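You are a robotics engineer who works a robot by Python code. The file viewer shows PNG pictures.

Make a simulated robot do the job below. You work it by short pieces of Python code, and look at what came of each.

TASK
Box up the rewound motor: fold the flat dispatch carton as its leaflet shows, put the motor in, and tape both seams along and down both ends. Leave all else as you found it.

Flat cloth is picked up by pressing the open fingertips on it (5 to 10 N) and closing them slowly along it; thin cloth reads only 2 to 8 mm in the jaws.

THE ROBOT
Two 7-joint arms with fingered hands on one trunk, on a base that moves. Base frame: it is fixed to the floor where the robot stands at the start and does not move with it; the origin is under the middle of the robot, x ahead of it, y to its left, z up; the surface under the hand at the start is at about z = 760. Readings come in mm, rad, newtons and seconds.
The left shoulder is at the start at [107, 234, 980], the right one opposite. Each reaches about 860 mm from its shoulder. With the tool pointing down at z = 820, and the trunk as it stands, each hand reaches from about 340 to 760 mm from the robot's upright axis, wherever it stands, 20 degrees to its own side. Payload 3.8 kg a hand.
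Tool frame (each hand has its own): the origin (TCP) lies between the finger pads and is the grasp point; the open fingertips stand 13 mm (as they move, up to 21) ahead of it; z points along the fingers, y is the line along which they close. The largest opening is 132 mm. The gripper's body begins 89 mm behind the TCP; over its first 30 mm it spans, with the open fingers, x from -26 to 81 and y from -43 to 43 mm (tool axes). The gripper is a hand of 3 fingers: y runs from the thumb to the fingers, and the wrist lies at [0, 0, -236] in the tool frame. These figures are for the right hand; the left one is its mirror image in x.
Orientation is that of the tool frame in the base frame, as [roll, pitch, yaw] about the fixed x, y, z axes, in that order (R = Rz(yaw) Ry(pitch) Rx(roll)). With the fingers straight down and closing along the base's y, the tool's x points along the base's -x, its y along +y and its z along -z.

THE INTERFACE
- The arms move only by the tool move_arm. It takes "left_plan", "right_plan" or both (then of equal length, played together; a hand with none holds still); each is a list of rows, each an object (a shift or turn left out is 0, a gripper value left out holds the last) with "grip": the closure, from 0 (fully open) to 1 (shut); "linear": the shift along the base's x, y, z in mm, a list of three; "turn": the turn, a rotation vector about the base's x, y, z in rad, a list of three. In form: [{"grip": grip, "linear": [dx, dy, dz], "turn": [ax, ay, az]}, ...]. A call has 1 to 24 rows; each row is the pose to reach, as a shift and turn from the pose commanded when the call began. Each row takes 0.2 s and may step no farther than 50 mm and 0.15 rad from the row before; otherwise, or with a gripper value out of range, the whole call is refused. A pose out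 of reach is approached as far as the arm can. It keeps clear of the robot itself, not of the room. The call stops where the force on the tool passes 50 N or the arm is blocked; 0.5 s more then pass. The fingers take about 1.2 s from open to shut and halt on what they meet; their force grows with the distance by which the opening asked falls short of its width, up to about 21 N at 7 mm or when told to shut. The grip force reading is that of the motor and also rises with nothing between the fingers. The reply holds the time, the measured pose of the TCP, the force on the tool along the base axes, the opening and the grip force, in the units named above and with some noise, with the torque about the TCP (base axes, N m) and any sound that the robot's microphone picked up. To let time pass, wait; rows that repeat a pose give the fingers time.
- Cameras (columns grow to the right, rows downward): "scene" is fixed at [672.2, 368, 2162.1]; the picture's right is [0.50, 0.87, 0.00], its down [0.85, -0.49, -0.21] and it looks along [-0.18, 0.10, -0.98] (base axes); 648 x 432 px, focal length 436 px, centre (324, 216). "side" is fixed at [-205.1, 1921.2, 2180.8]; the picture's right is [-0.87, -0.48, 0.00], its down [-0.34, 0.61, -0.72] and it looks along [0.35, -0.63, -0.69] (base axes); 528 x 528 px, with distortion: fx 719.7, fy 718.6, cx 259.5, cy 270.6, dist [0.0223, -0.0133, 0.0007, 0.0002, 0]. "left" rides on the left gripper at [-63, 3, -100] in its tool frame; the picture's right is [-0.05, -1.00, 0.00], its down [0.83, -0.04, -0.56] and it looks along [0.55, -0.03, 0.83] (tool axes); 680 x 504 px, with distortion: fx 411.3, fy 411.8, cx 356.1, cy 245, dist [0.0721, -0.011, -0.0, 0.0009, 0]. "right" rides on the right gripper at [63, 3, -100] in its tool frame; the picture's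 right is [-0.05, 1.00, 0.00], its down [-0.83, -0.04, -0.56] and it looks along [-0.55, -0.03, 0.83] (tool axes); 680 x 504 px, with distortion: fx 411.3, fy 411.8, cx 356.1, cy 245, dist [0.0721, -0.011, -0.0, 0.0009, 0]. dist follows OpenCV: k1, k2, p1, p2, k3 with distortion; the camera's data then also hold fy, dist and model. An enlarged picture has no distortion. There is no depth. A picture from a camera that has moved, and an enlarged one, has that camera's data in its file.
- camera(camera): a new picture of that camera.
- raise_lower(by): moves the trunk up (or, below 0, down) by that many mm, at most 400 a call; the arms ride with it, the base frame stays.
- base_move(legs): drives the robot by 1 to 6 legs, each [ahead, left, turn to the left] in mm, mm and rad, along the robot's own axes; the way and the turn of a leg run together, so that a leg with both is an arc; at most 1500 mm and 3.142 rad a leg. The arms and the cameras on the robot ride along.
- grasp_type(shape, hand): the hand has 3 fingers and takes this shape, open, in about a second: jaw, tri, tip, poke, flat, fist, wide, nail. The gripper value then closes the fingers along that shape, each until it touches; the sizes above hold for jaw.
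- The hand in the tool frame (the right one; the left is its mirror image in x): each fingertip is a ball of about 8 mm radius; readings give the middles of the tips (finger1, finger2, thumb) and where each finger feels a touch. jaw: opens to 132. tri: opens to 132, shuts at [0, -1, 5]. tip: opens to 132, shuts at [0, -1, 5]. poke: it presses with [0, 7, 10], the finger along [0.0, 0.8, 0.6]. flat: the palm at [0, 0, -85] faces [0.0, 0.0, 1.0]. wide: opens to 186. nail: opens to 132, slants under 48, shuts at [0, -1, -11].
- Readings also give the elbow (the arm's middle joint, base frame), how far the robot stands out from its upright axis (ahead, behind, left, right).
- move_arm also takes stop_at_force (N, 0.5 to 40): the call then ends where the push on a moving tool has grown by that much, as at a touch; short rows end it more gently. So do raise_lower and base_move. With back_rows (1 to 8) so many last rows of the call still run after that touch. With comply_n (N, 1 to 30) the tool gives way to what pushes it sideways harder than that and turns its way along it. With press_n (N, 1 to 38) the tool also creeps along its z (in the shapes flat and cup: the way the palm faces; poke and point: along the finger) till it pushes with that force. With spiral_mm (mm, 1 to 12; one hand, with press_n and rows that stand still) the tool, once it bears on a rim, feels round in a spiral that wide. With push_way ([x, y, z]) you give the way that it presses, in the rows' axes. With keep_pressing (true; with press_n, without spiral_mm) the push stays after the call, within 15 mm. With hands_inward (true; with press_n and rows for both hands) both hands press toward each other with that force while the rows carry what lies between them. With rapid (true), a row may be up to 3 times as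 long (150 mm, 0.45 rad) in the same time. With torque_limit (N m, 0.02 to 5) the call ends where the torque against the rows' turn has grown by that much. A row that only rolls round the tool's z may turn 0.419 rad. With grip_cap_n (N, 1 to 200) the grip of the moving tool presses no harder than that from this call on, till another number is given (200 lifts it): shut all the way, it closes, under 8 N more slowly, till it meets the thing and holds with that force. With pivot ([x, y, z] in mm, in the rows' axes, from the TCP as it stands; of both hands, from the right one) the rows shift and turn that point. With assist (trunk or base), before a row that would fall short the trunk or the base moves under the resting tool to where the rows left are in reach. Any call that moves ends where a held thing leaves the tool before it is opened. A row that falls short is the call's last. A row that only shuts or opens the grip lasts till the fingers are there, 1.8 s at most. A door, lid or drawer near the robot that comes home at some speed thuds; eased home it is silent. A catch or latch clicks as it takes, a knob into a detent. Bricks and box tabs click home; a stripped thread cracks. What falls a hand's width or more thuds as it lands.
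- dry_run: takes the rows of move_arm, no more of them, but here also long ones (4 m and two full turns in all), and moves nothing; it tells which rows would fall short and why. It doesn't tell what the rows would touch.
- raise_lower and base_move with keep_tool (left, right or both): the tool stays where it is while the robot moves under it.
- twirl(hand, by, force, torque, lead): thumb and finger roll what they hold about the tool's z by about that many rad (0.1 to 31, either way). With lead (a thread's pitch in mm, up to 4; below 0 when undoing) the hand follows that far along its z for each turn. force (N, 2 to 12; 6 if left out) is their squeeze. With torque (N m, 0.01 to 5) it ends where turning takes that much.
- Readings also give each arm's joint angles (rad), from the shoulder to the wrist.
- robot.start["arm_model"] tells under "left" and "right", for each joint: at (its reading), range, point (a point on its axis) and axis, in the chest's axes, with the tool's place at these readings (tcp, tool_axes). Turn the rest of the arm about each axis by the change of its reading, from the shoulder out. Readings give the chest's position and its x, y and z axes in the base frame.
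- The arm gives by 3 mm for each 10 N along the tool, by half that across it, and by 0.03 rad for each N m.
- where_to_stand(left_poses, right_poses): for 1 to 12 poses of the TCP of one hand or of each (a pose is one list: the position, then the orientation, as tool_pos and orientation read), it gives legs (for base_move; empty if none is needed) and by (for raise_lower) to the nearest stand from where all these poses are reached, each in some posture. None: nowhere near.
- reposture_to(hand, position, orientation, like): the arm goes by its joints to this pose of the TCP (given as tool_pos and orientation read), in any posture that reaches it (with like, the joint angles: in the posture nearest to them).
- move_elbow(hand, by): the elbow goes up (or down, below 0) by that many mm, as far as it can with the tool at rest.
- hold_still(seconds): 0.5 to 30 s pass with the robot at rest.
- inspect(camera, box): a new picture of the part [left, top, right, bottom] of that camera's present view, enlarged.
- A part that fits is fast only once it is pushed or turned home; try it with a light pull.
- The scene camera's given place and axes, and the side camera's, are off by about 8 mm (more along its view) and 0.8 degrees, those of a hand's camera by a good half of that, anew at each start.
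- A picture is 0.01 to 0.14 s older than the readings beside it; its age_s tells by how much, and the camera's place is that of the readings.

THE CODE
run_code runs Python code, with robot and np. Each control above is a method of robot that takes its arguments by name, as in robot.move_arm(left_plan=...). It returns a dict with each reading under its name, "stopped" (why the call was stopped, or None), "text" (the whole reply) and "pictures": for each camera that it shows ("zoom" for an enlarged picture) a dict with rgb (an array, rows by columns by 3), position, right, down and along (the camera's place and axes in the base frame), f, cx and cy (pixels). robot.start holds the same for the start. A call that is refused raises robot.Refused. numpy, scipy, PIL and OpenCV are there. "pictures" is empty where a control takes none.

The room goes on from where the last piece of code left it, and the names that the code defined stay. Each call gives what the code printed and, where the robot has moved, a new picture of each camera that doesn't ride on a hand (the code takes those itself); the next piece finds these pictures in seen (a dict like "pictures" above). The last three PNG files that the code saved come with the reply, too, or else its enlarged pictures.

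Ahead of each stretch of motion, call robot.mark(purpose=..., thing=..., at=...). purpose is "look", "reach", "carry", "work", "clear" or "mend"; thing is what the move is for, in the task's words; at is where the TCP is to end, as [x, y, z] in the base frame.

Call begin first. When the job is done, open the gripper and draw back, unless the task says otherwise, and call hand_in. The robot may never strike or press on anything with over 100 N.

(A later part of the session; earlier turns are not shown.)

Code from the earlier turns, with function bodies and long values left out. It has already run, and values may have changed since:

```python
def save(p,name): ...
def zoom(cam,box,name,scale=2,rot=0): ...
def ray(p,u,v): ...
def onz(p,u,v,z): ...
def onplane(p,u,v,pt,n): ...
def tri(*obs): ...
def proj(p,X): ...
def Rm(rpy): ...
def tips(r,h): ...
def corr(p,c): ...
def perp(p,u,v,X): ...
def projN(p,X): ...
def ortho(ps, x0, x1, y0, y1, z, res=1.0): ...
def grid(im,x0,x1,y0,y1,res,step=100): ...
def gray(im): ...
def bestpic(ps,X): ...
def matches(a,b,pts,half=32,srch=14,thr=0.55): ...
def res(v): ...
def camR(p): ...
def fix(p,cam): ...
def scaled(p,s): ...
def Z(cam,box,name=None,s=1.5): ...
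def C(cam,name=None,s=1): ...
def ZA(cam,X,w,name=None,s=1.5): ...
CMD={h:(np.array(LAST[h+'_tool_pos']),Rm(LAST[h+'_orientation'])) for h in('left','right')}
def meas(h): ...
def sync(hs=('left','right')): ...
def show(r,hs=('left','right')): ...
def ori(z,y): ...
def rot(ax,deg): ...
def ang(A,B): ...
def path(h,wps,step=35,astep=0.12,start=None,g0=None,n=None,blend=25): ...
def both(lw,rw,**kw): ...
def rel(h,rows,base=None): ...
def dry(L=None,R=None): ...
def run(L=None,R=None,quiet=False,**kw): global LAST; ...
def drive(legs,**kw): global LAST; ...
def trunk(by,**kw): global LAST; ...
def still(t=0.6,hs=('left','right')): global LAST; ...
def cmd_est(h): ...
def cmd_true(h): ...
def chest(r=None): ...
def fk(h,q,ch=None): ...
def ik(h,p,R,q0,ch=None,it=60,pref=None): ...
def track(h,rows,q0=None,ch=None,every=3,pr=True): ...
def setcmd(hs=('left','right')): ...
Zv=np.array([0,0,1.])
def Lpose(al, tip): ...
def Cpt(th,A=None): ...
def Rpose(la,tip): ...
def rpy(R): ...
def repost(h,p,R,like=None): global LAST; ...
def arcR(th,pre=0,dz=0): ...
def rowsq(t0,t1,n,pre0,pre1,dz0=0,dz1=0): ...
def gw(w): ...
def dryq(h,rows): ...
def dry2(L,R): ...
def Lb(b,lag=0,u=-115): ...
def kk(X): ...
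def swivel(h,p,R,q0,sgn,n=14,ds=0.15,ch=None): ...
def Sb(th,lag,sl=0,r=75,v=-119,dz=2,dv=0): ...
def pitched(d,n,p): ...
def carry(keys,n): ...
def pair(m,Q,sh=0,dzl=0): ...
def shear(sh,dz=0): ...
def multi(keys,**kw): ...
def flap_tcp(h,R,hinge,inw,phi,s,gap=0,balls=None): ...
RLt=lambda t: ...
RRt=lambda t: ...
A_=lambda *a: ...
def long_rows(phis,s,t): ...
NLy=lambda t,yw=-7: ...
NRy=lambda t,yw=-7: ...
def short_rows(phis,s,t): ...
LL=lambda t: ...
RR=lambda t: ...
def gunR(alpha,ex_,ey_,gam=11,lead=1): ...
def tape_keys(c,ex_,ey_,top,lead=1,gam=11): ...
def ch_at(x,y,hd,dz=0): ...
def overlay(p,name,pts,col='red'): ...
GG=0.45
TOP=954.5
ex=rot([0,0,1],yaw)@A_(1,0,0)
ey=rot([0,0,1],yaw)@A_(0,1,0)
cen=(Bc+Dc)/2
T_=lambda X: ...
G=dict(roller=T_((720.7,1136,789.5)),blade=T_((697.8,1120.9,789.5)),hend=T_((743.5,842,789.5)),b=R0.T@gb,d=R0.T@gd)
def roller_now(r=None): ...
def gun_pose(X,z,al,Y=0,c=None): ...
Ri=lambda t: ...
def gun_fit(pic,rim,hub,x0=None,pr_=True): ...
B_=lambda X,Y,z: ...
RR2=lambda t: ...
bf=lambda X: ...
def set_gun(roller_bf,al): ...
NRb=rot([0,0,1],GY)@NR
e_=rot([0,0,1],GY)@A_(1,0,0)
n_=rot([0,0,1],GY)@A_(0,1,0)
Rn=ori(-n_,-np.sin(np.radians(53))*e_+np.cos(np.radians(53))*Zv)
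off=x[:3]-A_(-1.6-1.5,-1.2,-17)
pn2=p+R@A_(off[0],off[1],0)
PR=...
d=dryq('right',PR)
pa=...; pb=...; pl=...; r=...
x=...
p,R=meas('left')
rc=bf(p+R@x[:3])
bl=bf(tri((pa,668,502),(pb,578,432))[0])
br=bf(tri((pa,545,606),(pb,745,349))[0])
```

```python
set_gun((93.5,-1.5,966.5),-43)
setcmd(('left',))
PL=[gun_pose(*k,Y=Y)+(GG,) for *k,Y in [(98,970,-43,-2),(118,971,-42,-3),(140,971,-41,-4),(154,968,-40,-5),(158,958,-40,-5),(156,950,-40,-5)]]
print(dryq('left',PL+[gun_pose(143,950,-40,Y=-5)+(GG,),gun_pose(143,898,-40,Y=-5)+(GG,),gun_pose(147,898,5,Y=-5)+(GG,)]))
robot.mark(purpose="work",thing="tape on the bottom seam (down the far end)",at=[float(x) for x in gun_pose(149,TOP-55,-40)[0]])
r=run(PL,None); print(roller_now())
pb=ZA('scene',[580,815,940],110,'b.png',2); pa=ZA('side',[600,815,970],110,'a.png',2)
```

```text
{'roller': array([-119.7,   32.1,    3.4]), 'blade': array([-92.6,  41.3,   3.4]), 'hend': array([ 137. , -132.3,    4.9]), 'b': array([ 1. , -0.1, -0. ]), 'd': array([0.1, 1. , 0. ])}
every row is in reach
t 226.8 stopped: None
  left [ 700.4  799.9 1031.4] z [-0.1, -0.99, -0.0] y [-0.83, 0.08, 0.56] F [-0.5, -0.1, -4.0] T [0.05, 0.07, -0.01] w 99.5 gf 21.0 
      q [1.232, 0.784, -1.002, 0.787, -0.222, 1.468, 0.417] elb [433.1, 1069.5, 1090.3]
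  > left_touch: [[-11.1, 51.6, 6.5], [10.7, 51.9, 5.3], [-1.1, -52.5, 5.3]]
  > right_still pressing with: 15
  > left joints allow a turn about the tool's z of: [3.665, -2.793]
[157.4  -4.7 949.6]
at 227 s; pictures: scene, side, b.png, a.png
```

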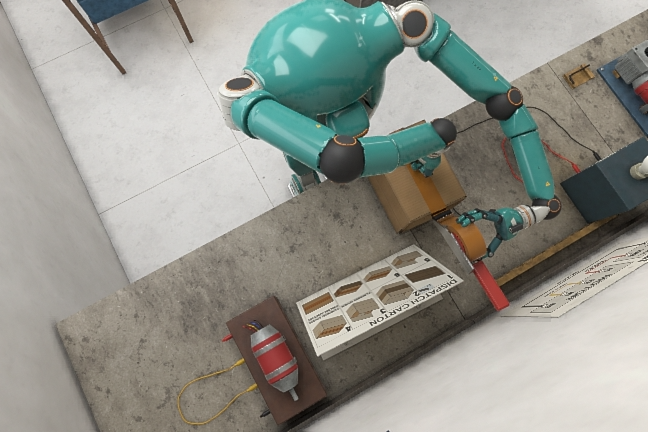

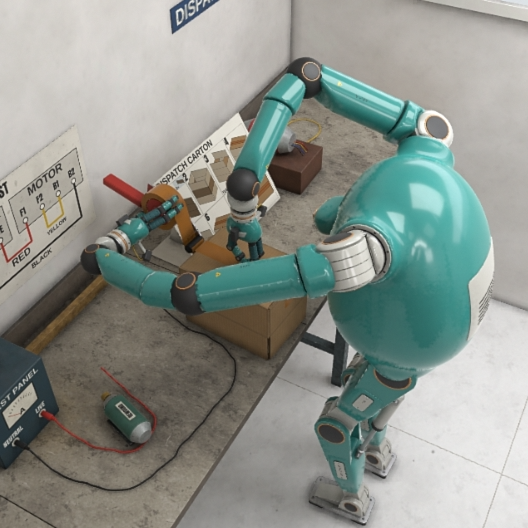

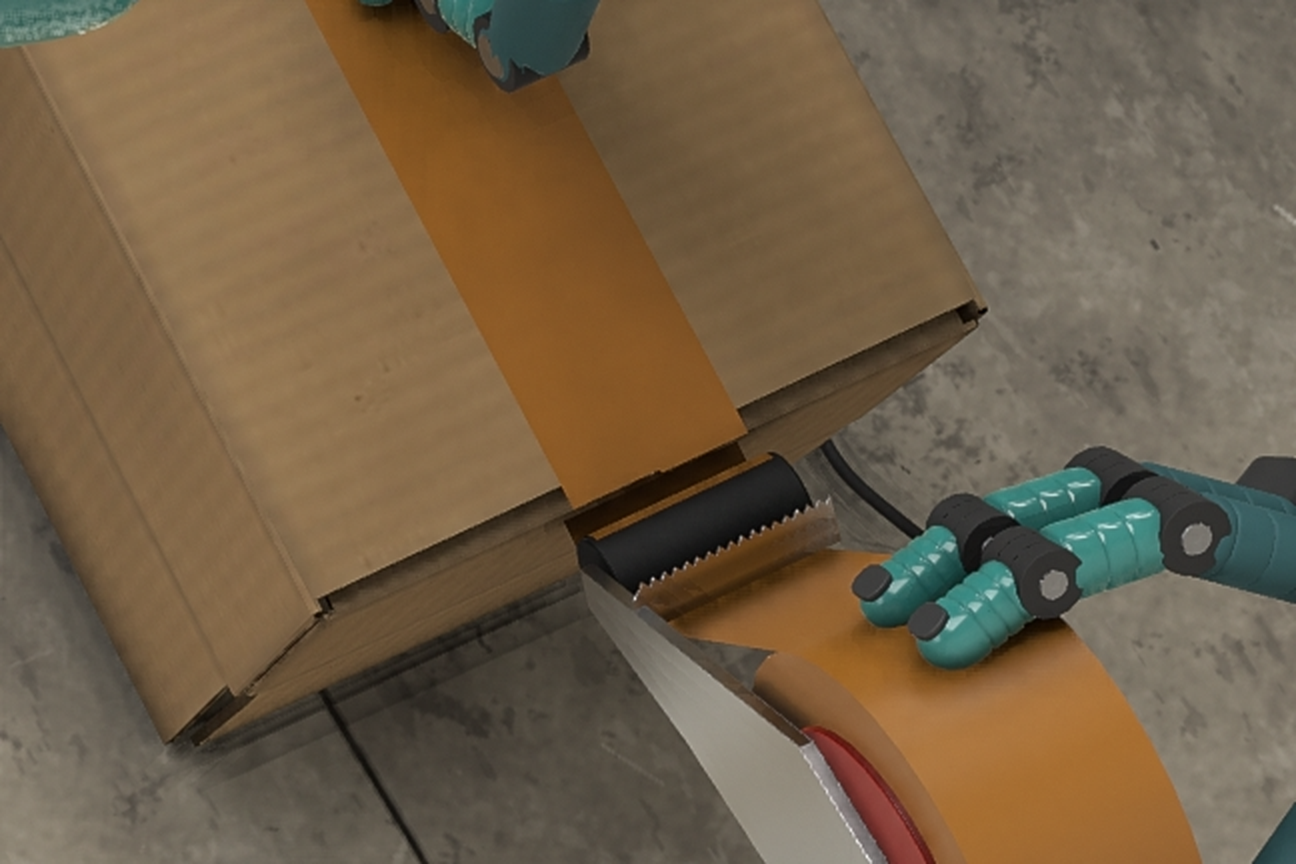

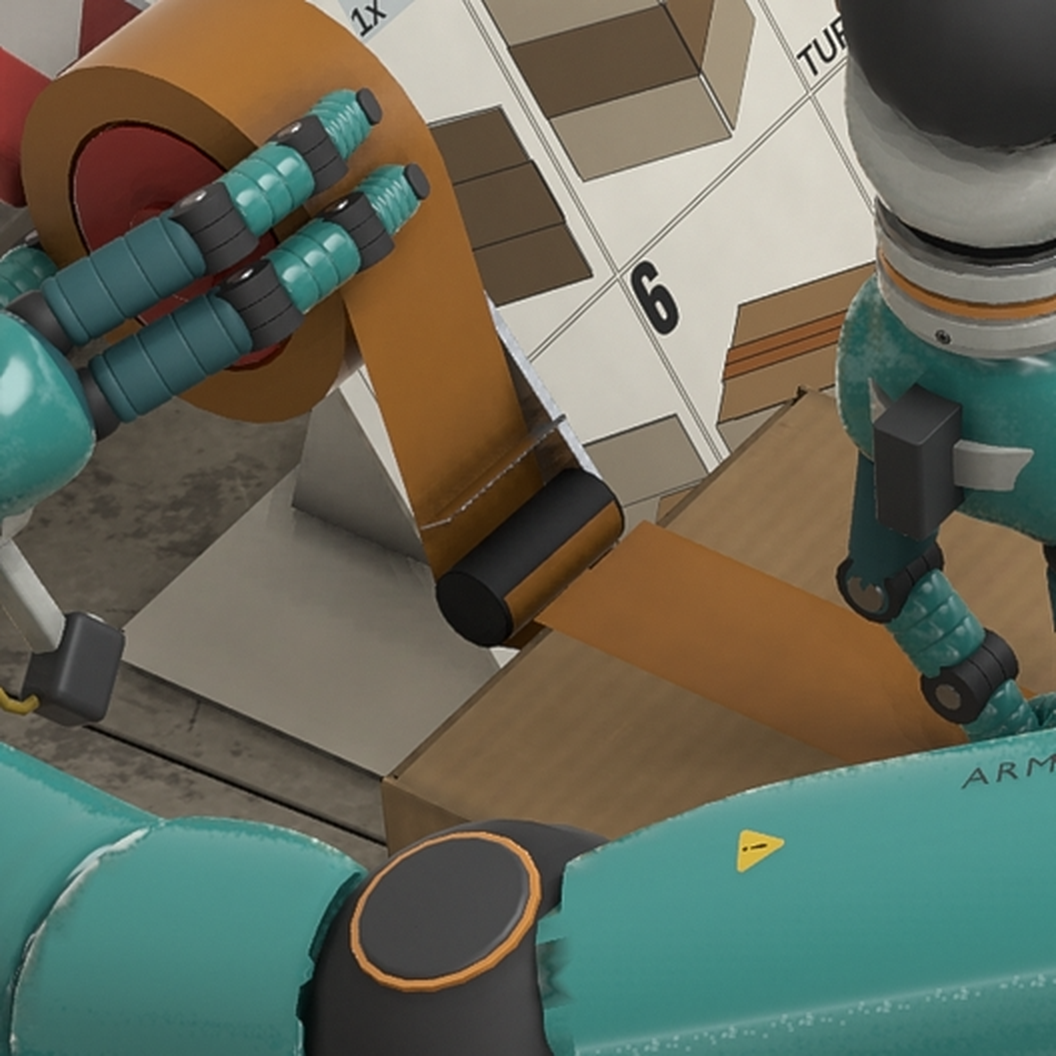

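```python
PL=[gun_pose(X,948,-40,Y=-5)+(GG,) for X in (152,148,146,146,146,146)]
r=run(PL,None,press_n=7,push_way=[float(x) for x in -ex]); print(roller_now()); show(r,('right',))
pb=ZA('scene',[580,815,940],110,'b.png',2); pl=C('left','c.png',1.5)
```

```text
t 228.1 stopped: None
  left [ 689.3  800.2 1030.3] z [-0.1, -1.0, -0.0] y [-0.84, 0.08, 0.54] F [7.5, -1.7, -3.3] T [-0.04, -0.55, -0.1] w 98.2 gf 20.7 
      q [1.19, 0.834, -0.988, 0.902, -0.218, 1.407, 0.401] elb [422.2, 1084.2, 1088.6]
  > left_mean force: [6.91, -0.54, -3.32]
  > left_touch: [[-10.7, 50.7, 6.1], [8.9, 50.5, 4.7], [-0.7, -54.1, 4.1]]
  > right_mean force: [-3.34, -0.84, 15.86]
  > right_still pressing with: 15
  > left joints allow a turn about the tool's z of: [3.665, -2.793]
  > heard: rip
[147.8  -5.9 946.9]
t 228.1 stopped: None
  right [452.  820.8 965.9] z [-0.0, 0.01, -1.0] y [-1.0, 0.08, 0.0] F [-3.8, -1.2, 15.7] T [-0.12, 0.07, -0.09] w 0.2 gf 20.7 
      q [2.285, 0.248, -1.78, 1.618, -1.025, 1.038, 1.681] elb [435.4, 555.2, 1337.3]
  > left_mean force: [6.91, -0.54, -3.32]
  > left_touch: [[-10.7, 50.7, 6.1], [8.9, 50.5, 4.7], [-0.7, -54.1, 4.1]]
  > right_mean force: [-3.34, -0.84, 15.86]
  > right_still pressing with: 15
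  > left joints allow a turn about the tool's z of: [3.665, -2.793]
  > heard: rip
at 228 s; pictures: scene, side, b.png, c.png
```

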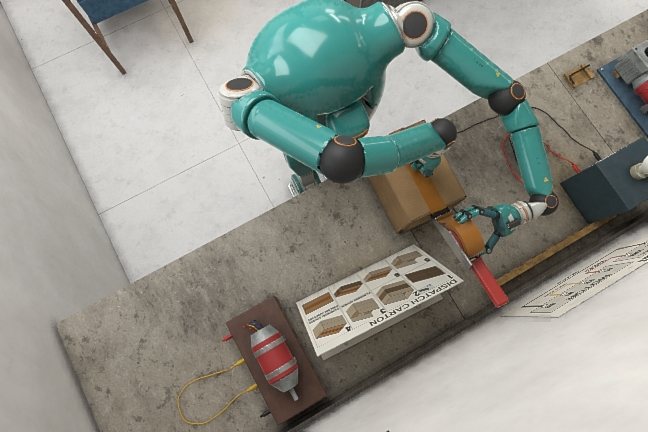

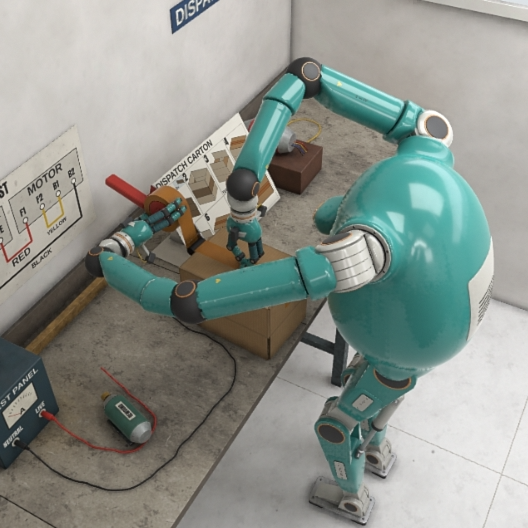

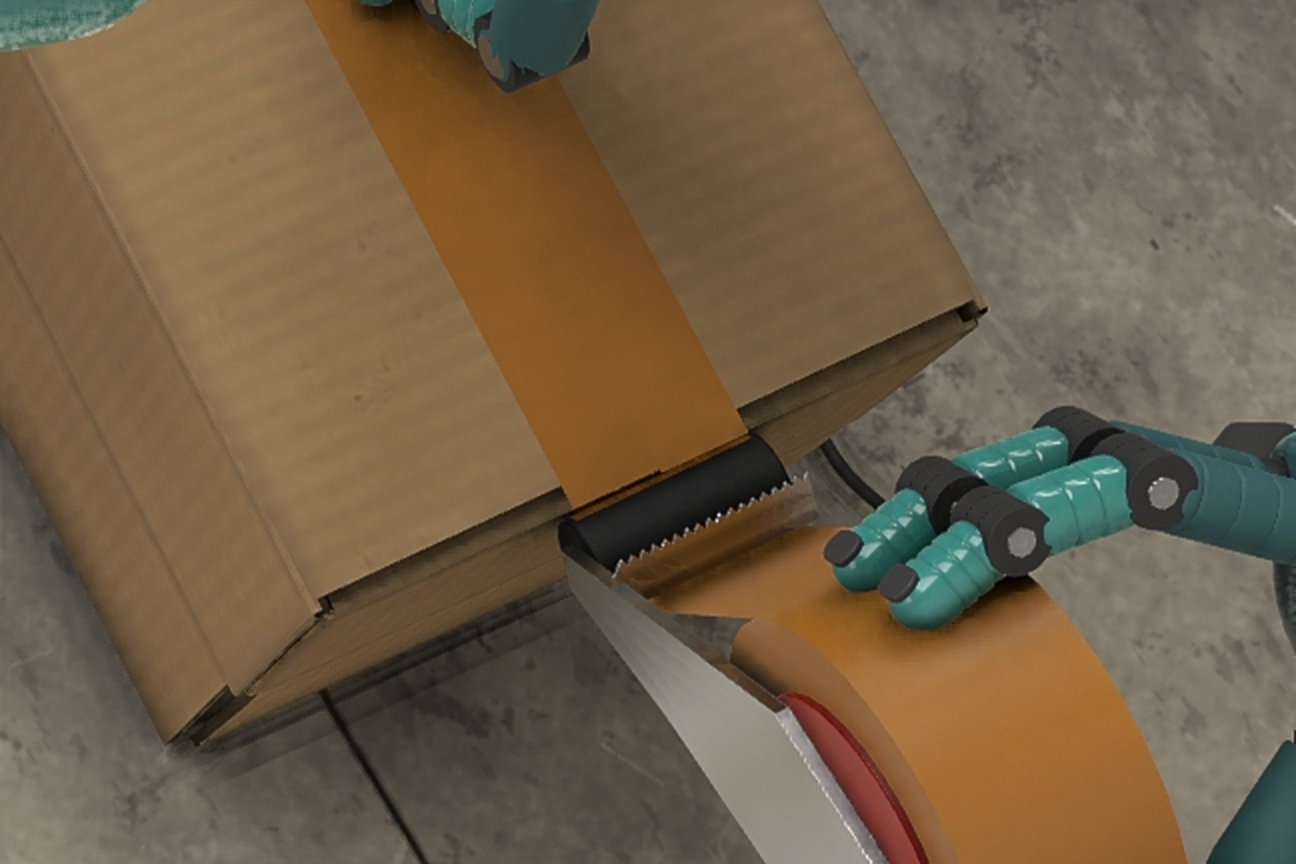

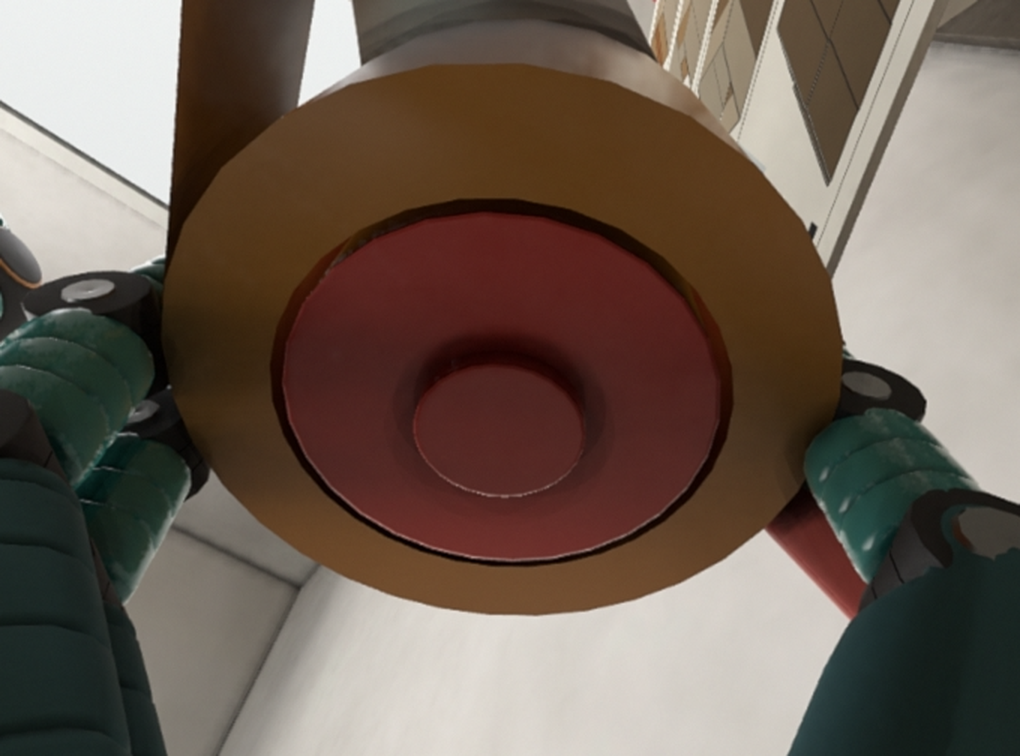

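```python
p,R=CMD['left']
PL=[(p-Zv*dz,R,GG) for dz in (4,11,19,27,35,42,47)]
r=run(PL,None,press_n=7,push_way=[float(x) for x in -ex]); print(roller_now()); show(r,('right',))
pb=ZA('scene',[590,815,920],110,'b.png',2); pl=C('left','c.png',1.5)
```

```text
t 230.1 stopped: None
  left [689.1 801.7 983.8] z [-0.1, -1.0, -0.0] y [-0.84, 0.08, 0.54] F [6.6, -0.6, -4.3] T [-0.07, -0.51, -0.08] w 98.3 gf 20.7 
      q [1.162, 0.745, -1.002, 0.756, -0.241, 1.477, 0.321] elb [426.2, 1065.8, 1066.3]
  > left_touch: [[-11.2, 51.1, 5.7], [9.5, 49.9, 5.2], [-0.7, -54.3, 4.0]]
  > right_still pressing with: 15
  > left joints allow a turn about the tool's z of: [3.491, -2.967]
  > heard: rip
[147.2  -4.3 900.7]
t 230.1 stopped: None
  right [452.  820.9 965.9] z [-0.0, 0.01, -1.0] y [-1.0, 0.08, 0.0] F [-3.1, -0.8, 14.8] T [-0.11, 0.04, -0.04] w 0.2 gf 21.0 
      q [2.286, 0.248, -1.78, 1.618, -1.025, 1.038, 1.681] elb [435.4, 555.2, 1337.3]
  > left_touch: [[-11.2, 51.1, 5.7], [9.5, 49.9, 5.2], [-0.7, -54.3, 4.0]]
  > right_still pressing with: 15
  > left joints allow a turn about the tool's z of: [3.491, -2.967]
  > heard: rip
at 230 s; pictures: scene, side, b.png, c.png
```

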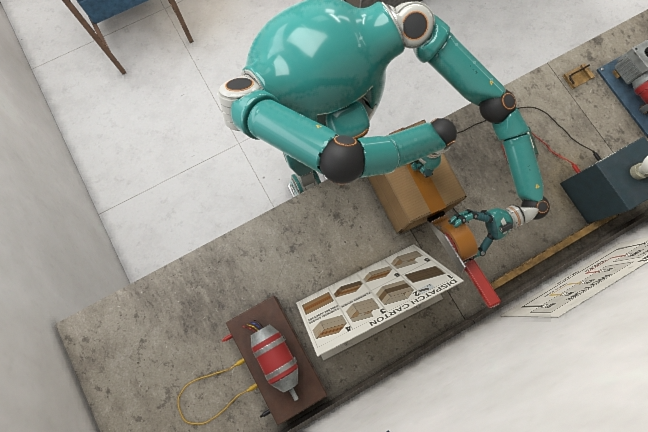

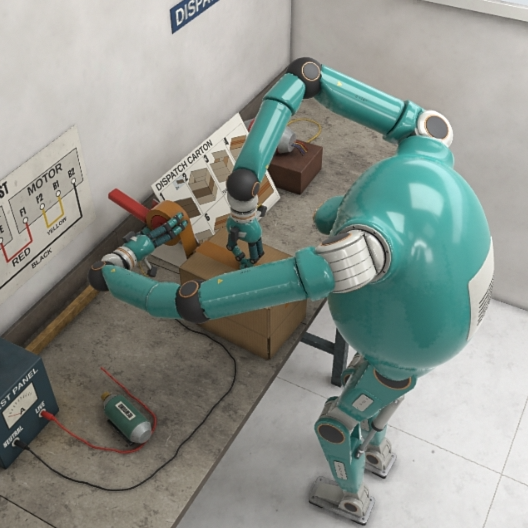

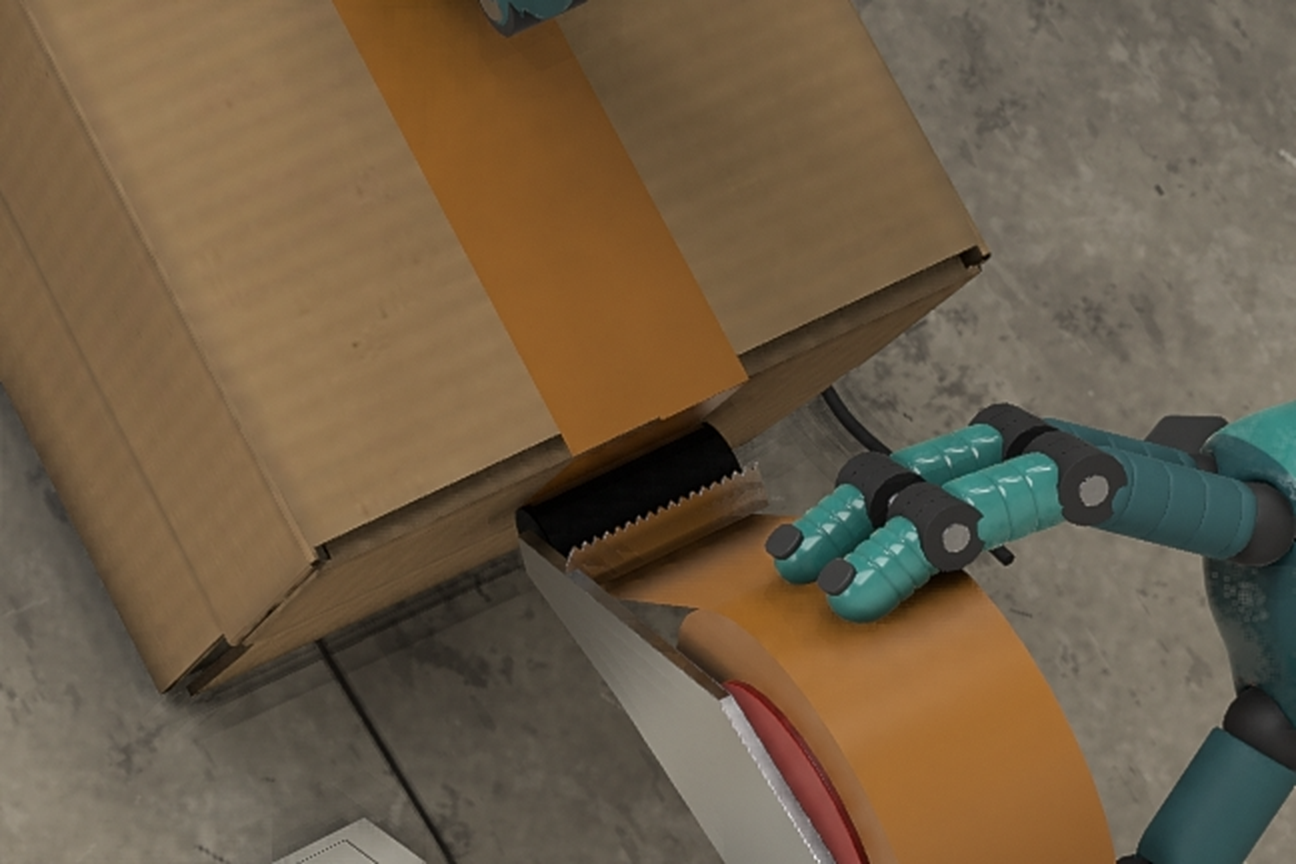

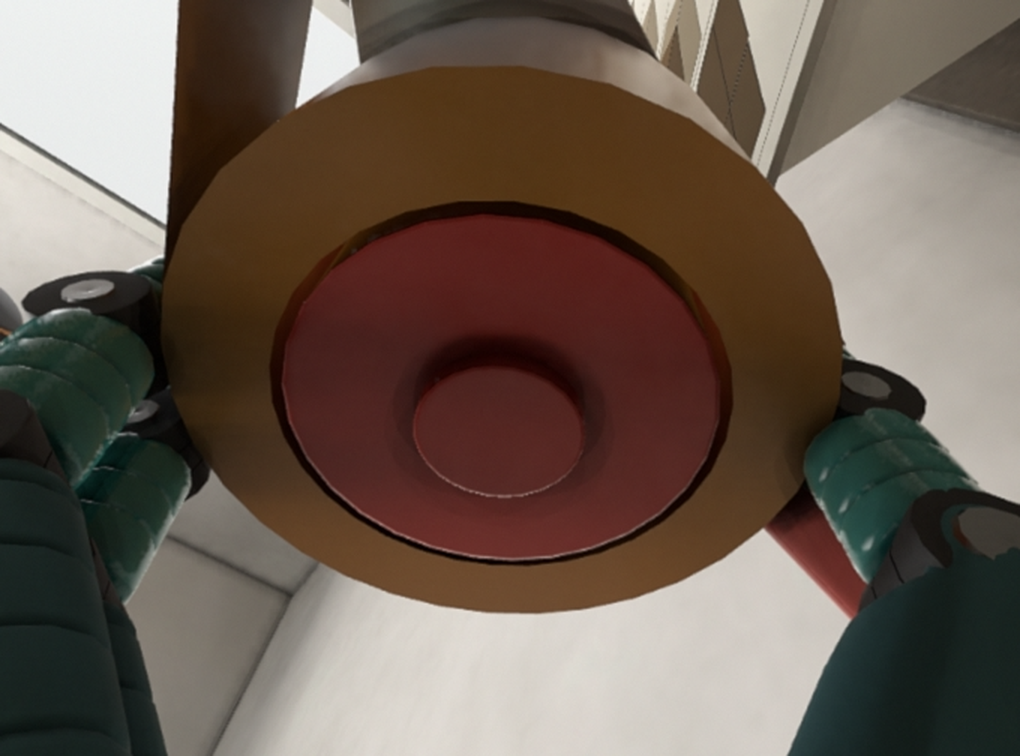

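```python
p,R=meas('left'); CMD['left']=(p,R); piv=p+R@G['roller']
b=R@G['b']; al0=np.degrees(np.arctan2(-b@e_,b[2])); print('alpha',al0)
def about(deg):
    Q=rot(n_,-deg); return (piv+Q@(p-piv),Q@R,GG)
PL=[about(a) for a in np.linspace(0,-8-al0,7)[1:]]
print([np.round(x[0]) for x in PL][-1],dryq('left',PL))
robot.mark(purpose="work",thing="tape (cut it on the blade)",at=[float(x) for x in about(2-al0)[0]])
r=run(PL,None,press_n=3.5,push_way=[float(x) for x in -ex]); print(roller_now())
b=meas('left')[1]@G['b']; print('alpha',np.degrees(np.arctan2(-b@e_,b[2])))
pb=ZA('scene',[590,815,920],110,'b.png',2); pa=ZA('side',[590,815,950],100,'a.png',2)
```

```text
alpha -38.93154170944903
[ 634.  807. 1019.] every row is in reach
t 231.8 stopped: None
  left [ 638.9  806.5 1018.3] z [-0.1, -1.0, -0.0] y [-0.99, 0.1, 0.05] F [-0.2, 0.3, -3.6] T [-0.01, 0.07, -0.06] w 99.0 gf 21.1 
      q [1.004, 0.939, -0.841, 1.21, -0.305, 1.285, -0.077] elb [380.5, 1126.4, 1065.4]
  > left_touch: [[-10.5, 52.4, 5.2], [9.7, 52.2, 4.9], [-0.6, -52.9, 5.1]]
  > right_still pressing with: 15
  > left joints allow a turn about the tool's z of: [3.316, -3.491]
[151.1  -4.  900.2]
alpha -8.722827519267248
at 232 s; pictures: scene, side, b.png, a.png
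```

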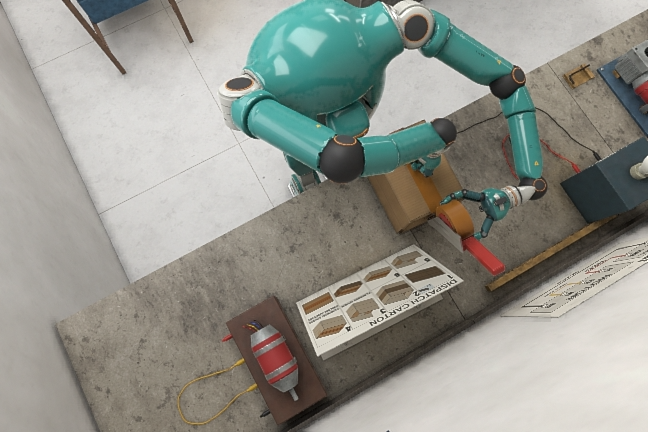

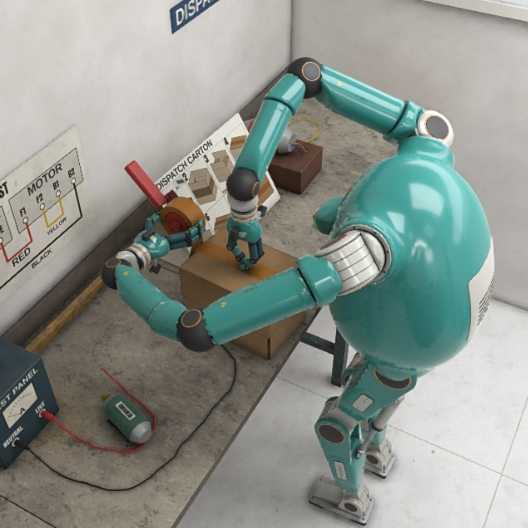

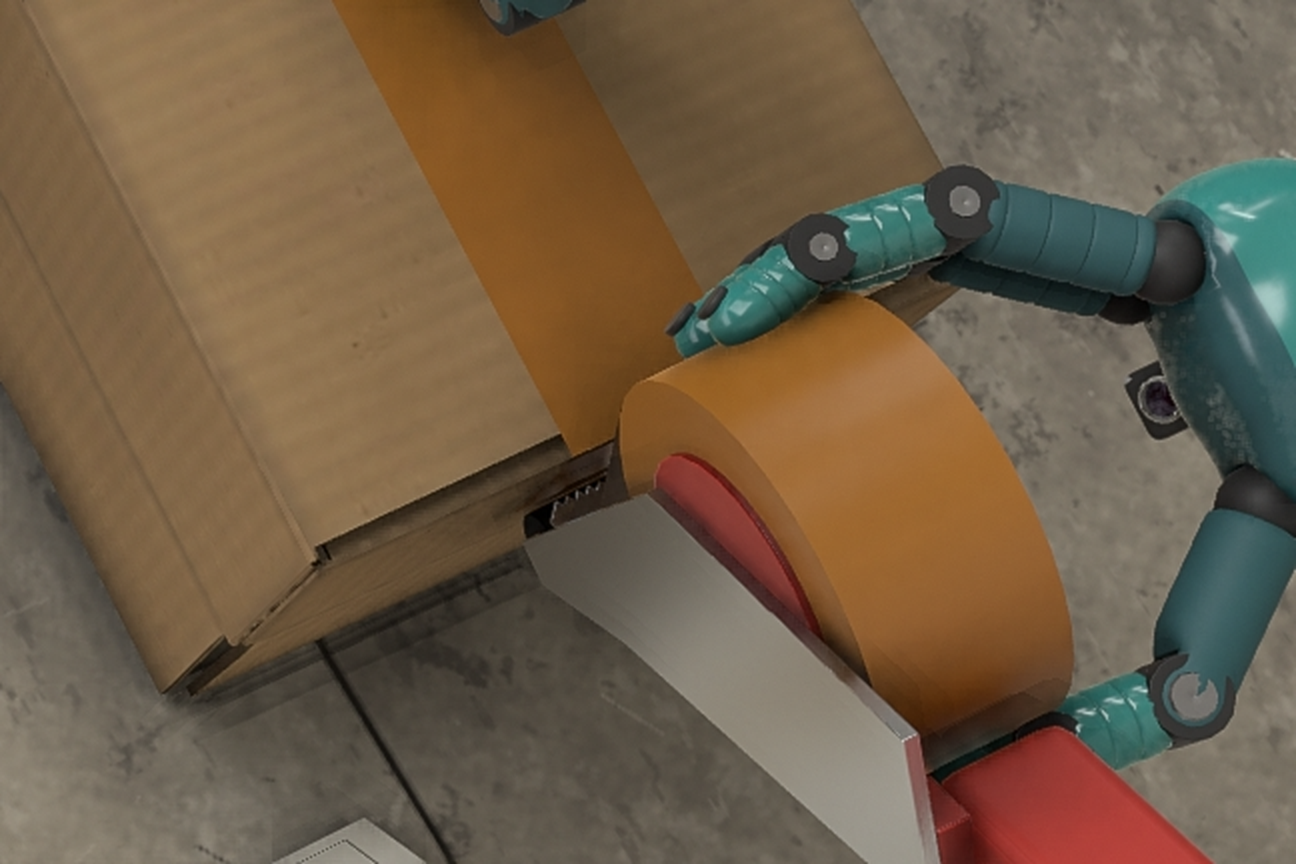

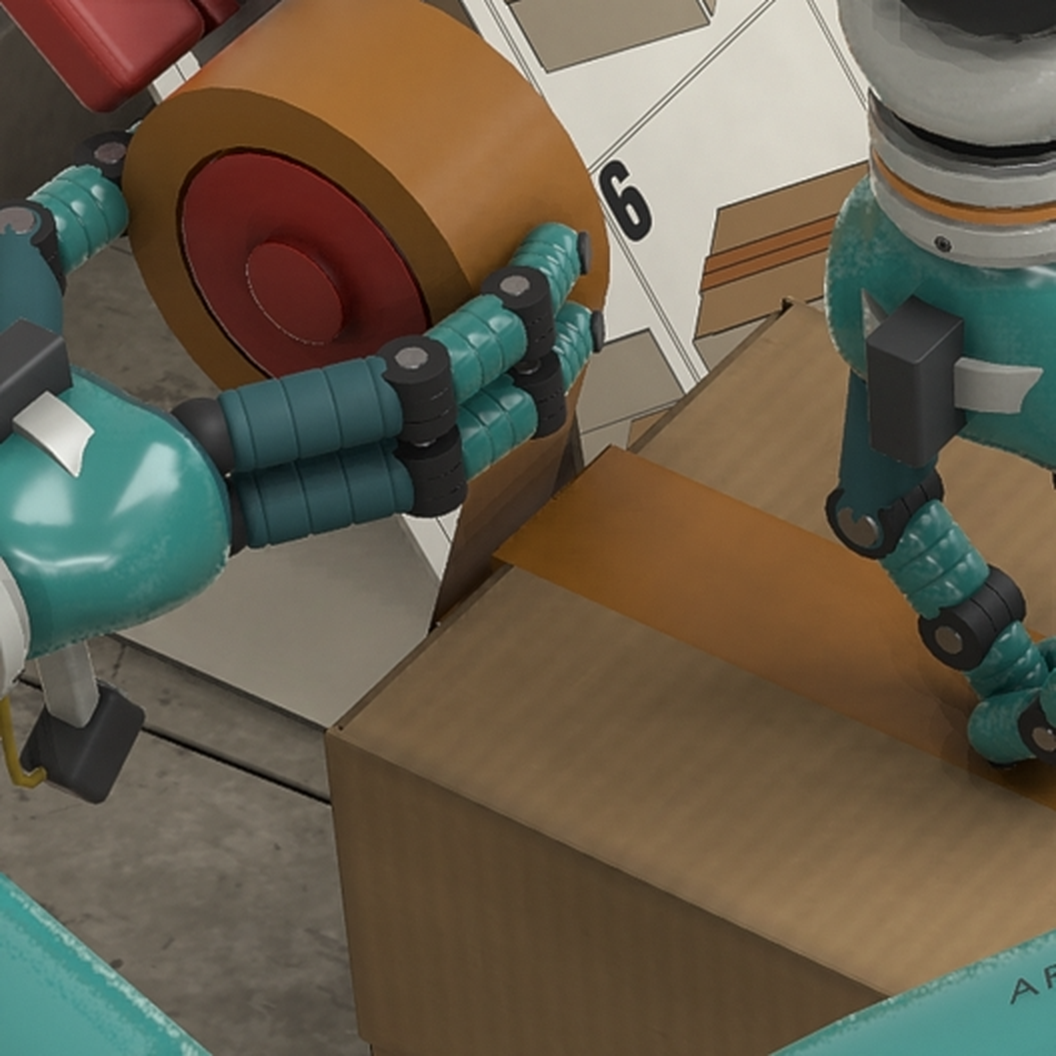

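```python
setcmd(('left',)); p,R=CMD['left']; print('cmd',bf(p+R@G['roller']))
PL=[gun_pose(X,900.5,al,Y=-4.5)+(GG,) for X,al in [(149,-5),(147.5,-2),(146.5,1),(146,3)]]
r=run(PL,None); print(roller_now())
b=meas('left')[1]@G['b']; print('alpha',np.degrees(np.arctan2(-b@e_,b[2])))
pb=ZA('scene',[590,815,920],70,'b.png',2); pa=ZA('side',[590,815,950],100,'a.png',2)
```

```text
cmd [151.9  -4.2 899.9]
t 233.0 stopped: None
  left [ 612.   808.1 1026.5] z [-0.1, -0.99, 0.0] y [-0.98, 0.1, -0.17] F [7.2, -0.5, -3.3] T [-0.02, -0.55, -0.11] w 98.5 gf 20.5 
      q [0.911, 0.995, -0.761, 1.37, -0.33, 1.23, -0.26] elb [355.6, 1146.6, 1061.5]
  > left_touch: [[-10.9, 52.5, 6.3], [10.1, 50.3, 5.4], [-1.1, -52.8, 5.3]]
  > right_still pressing with: 15
  > left joints allow a turn about the tool's z of: [3.142, -4.014]
  > heard: snap
[150.8  -6.  903. ]
alpha 3.8991073624508656
at 233 s; pictures: scene, side, b.png, a.png
```

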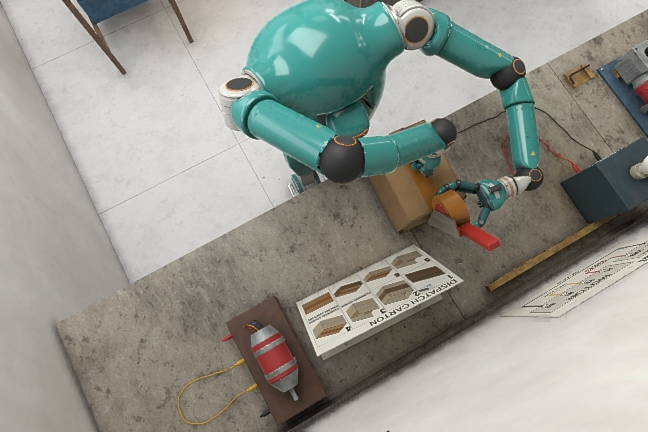

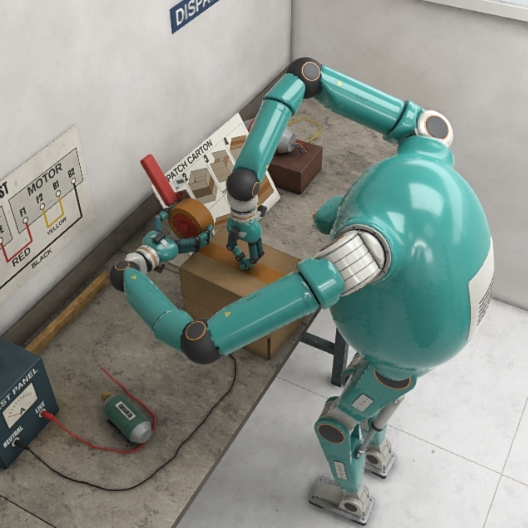

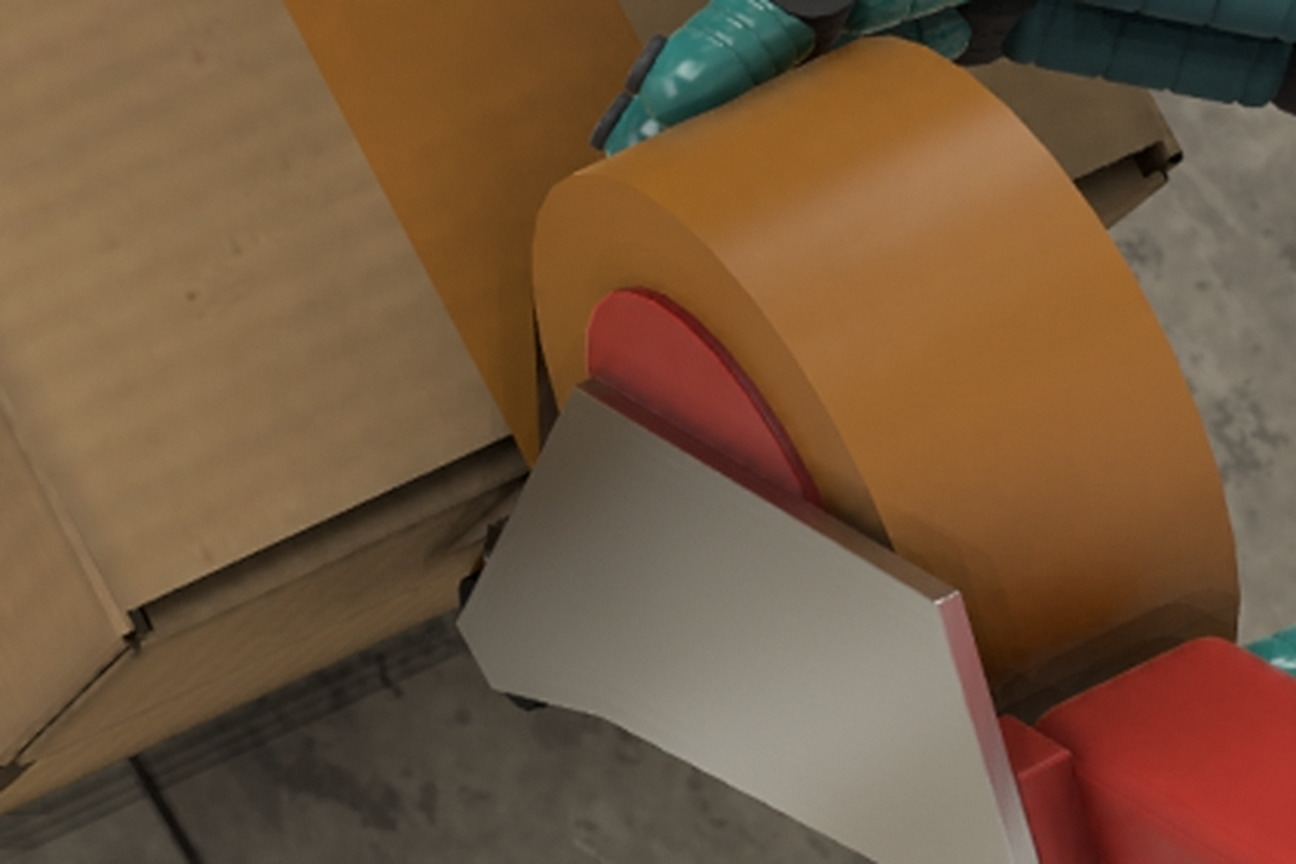

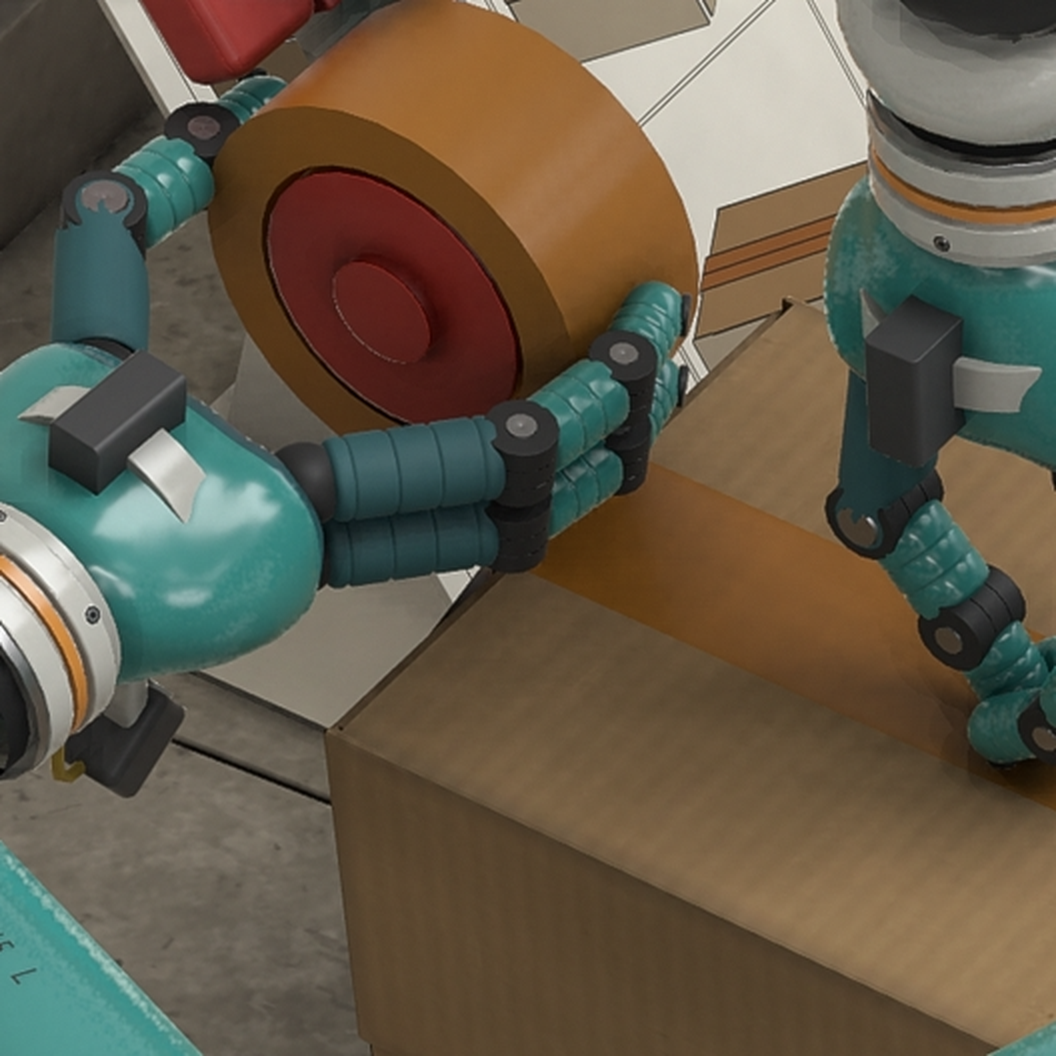

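```python
setcmd(('left',))
PL=[gun_pose(X,z,al,Y=Y)+(GG,) for X,z,al,Y in [(155,902,2,-4),(168,905,2,0),(184,912,4,12),(198,924,7,36)]]
robot.mark(purpose="carry",thing="tape gun (back to its place)",at=[681,1021.7,794])
r=run(PL,None); print(roller_now())
pb=ZA('scene',[600,820,920],100,'b.png',2); pa=ZA('side',[620,830,950],120,'a.png',2); pl=C('left','c.png',1.5)
```

```text
t 234.2 stopped: None
  left [ 654.5  846.9 1046.1] z [-0.11, -0.99, -0.01] y [-0.97, 0.11, -0.22] F [0.0, 0.2, -4.1] T [0.02, 0.07, 0.01] w 99.0 gf 21.1 
      q [1.038, 0.946, -0.757, 1.084, -0.344, 1.435, -0.279] elb [384.5, 1130.6, 1077.2]
  > left_touch: [[-11.3, 52.3, 5.8], [10.2, 51.9, 4.7], [-1.3, -51.6, 5.0]]
  > right_still pressing with: 15
  > left joints allow a turn about the tool's z of: [2.967, -3.665]
[196.   37.3 922.2]
at 234 s; pictures: scene, side, b.png, a.png, c.png
```

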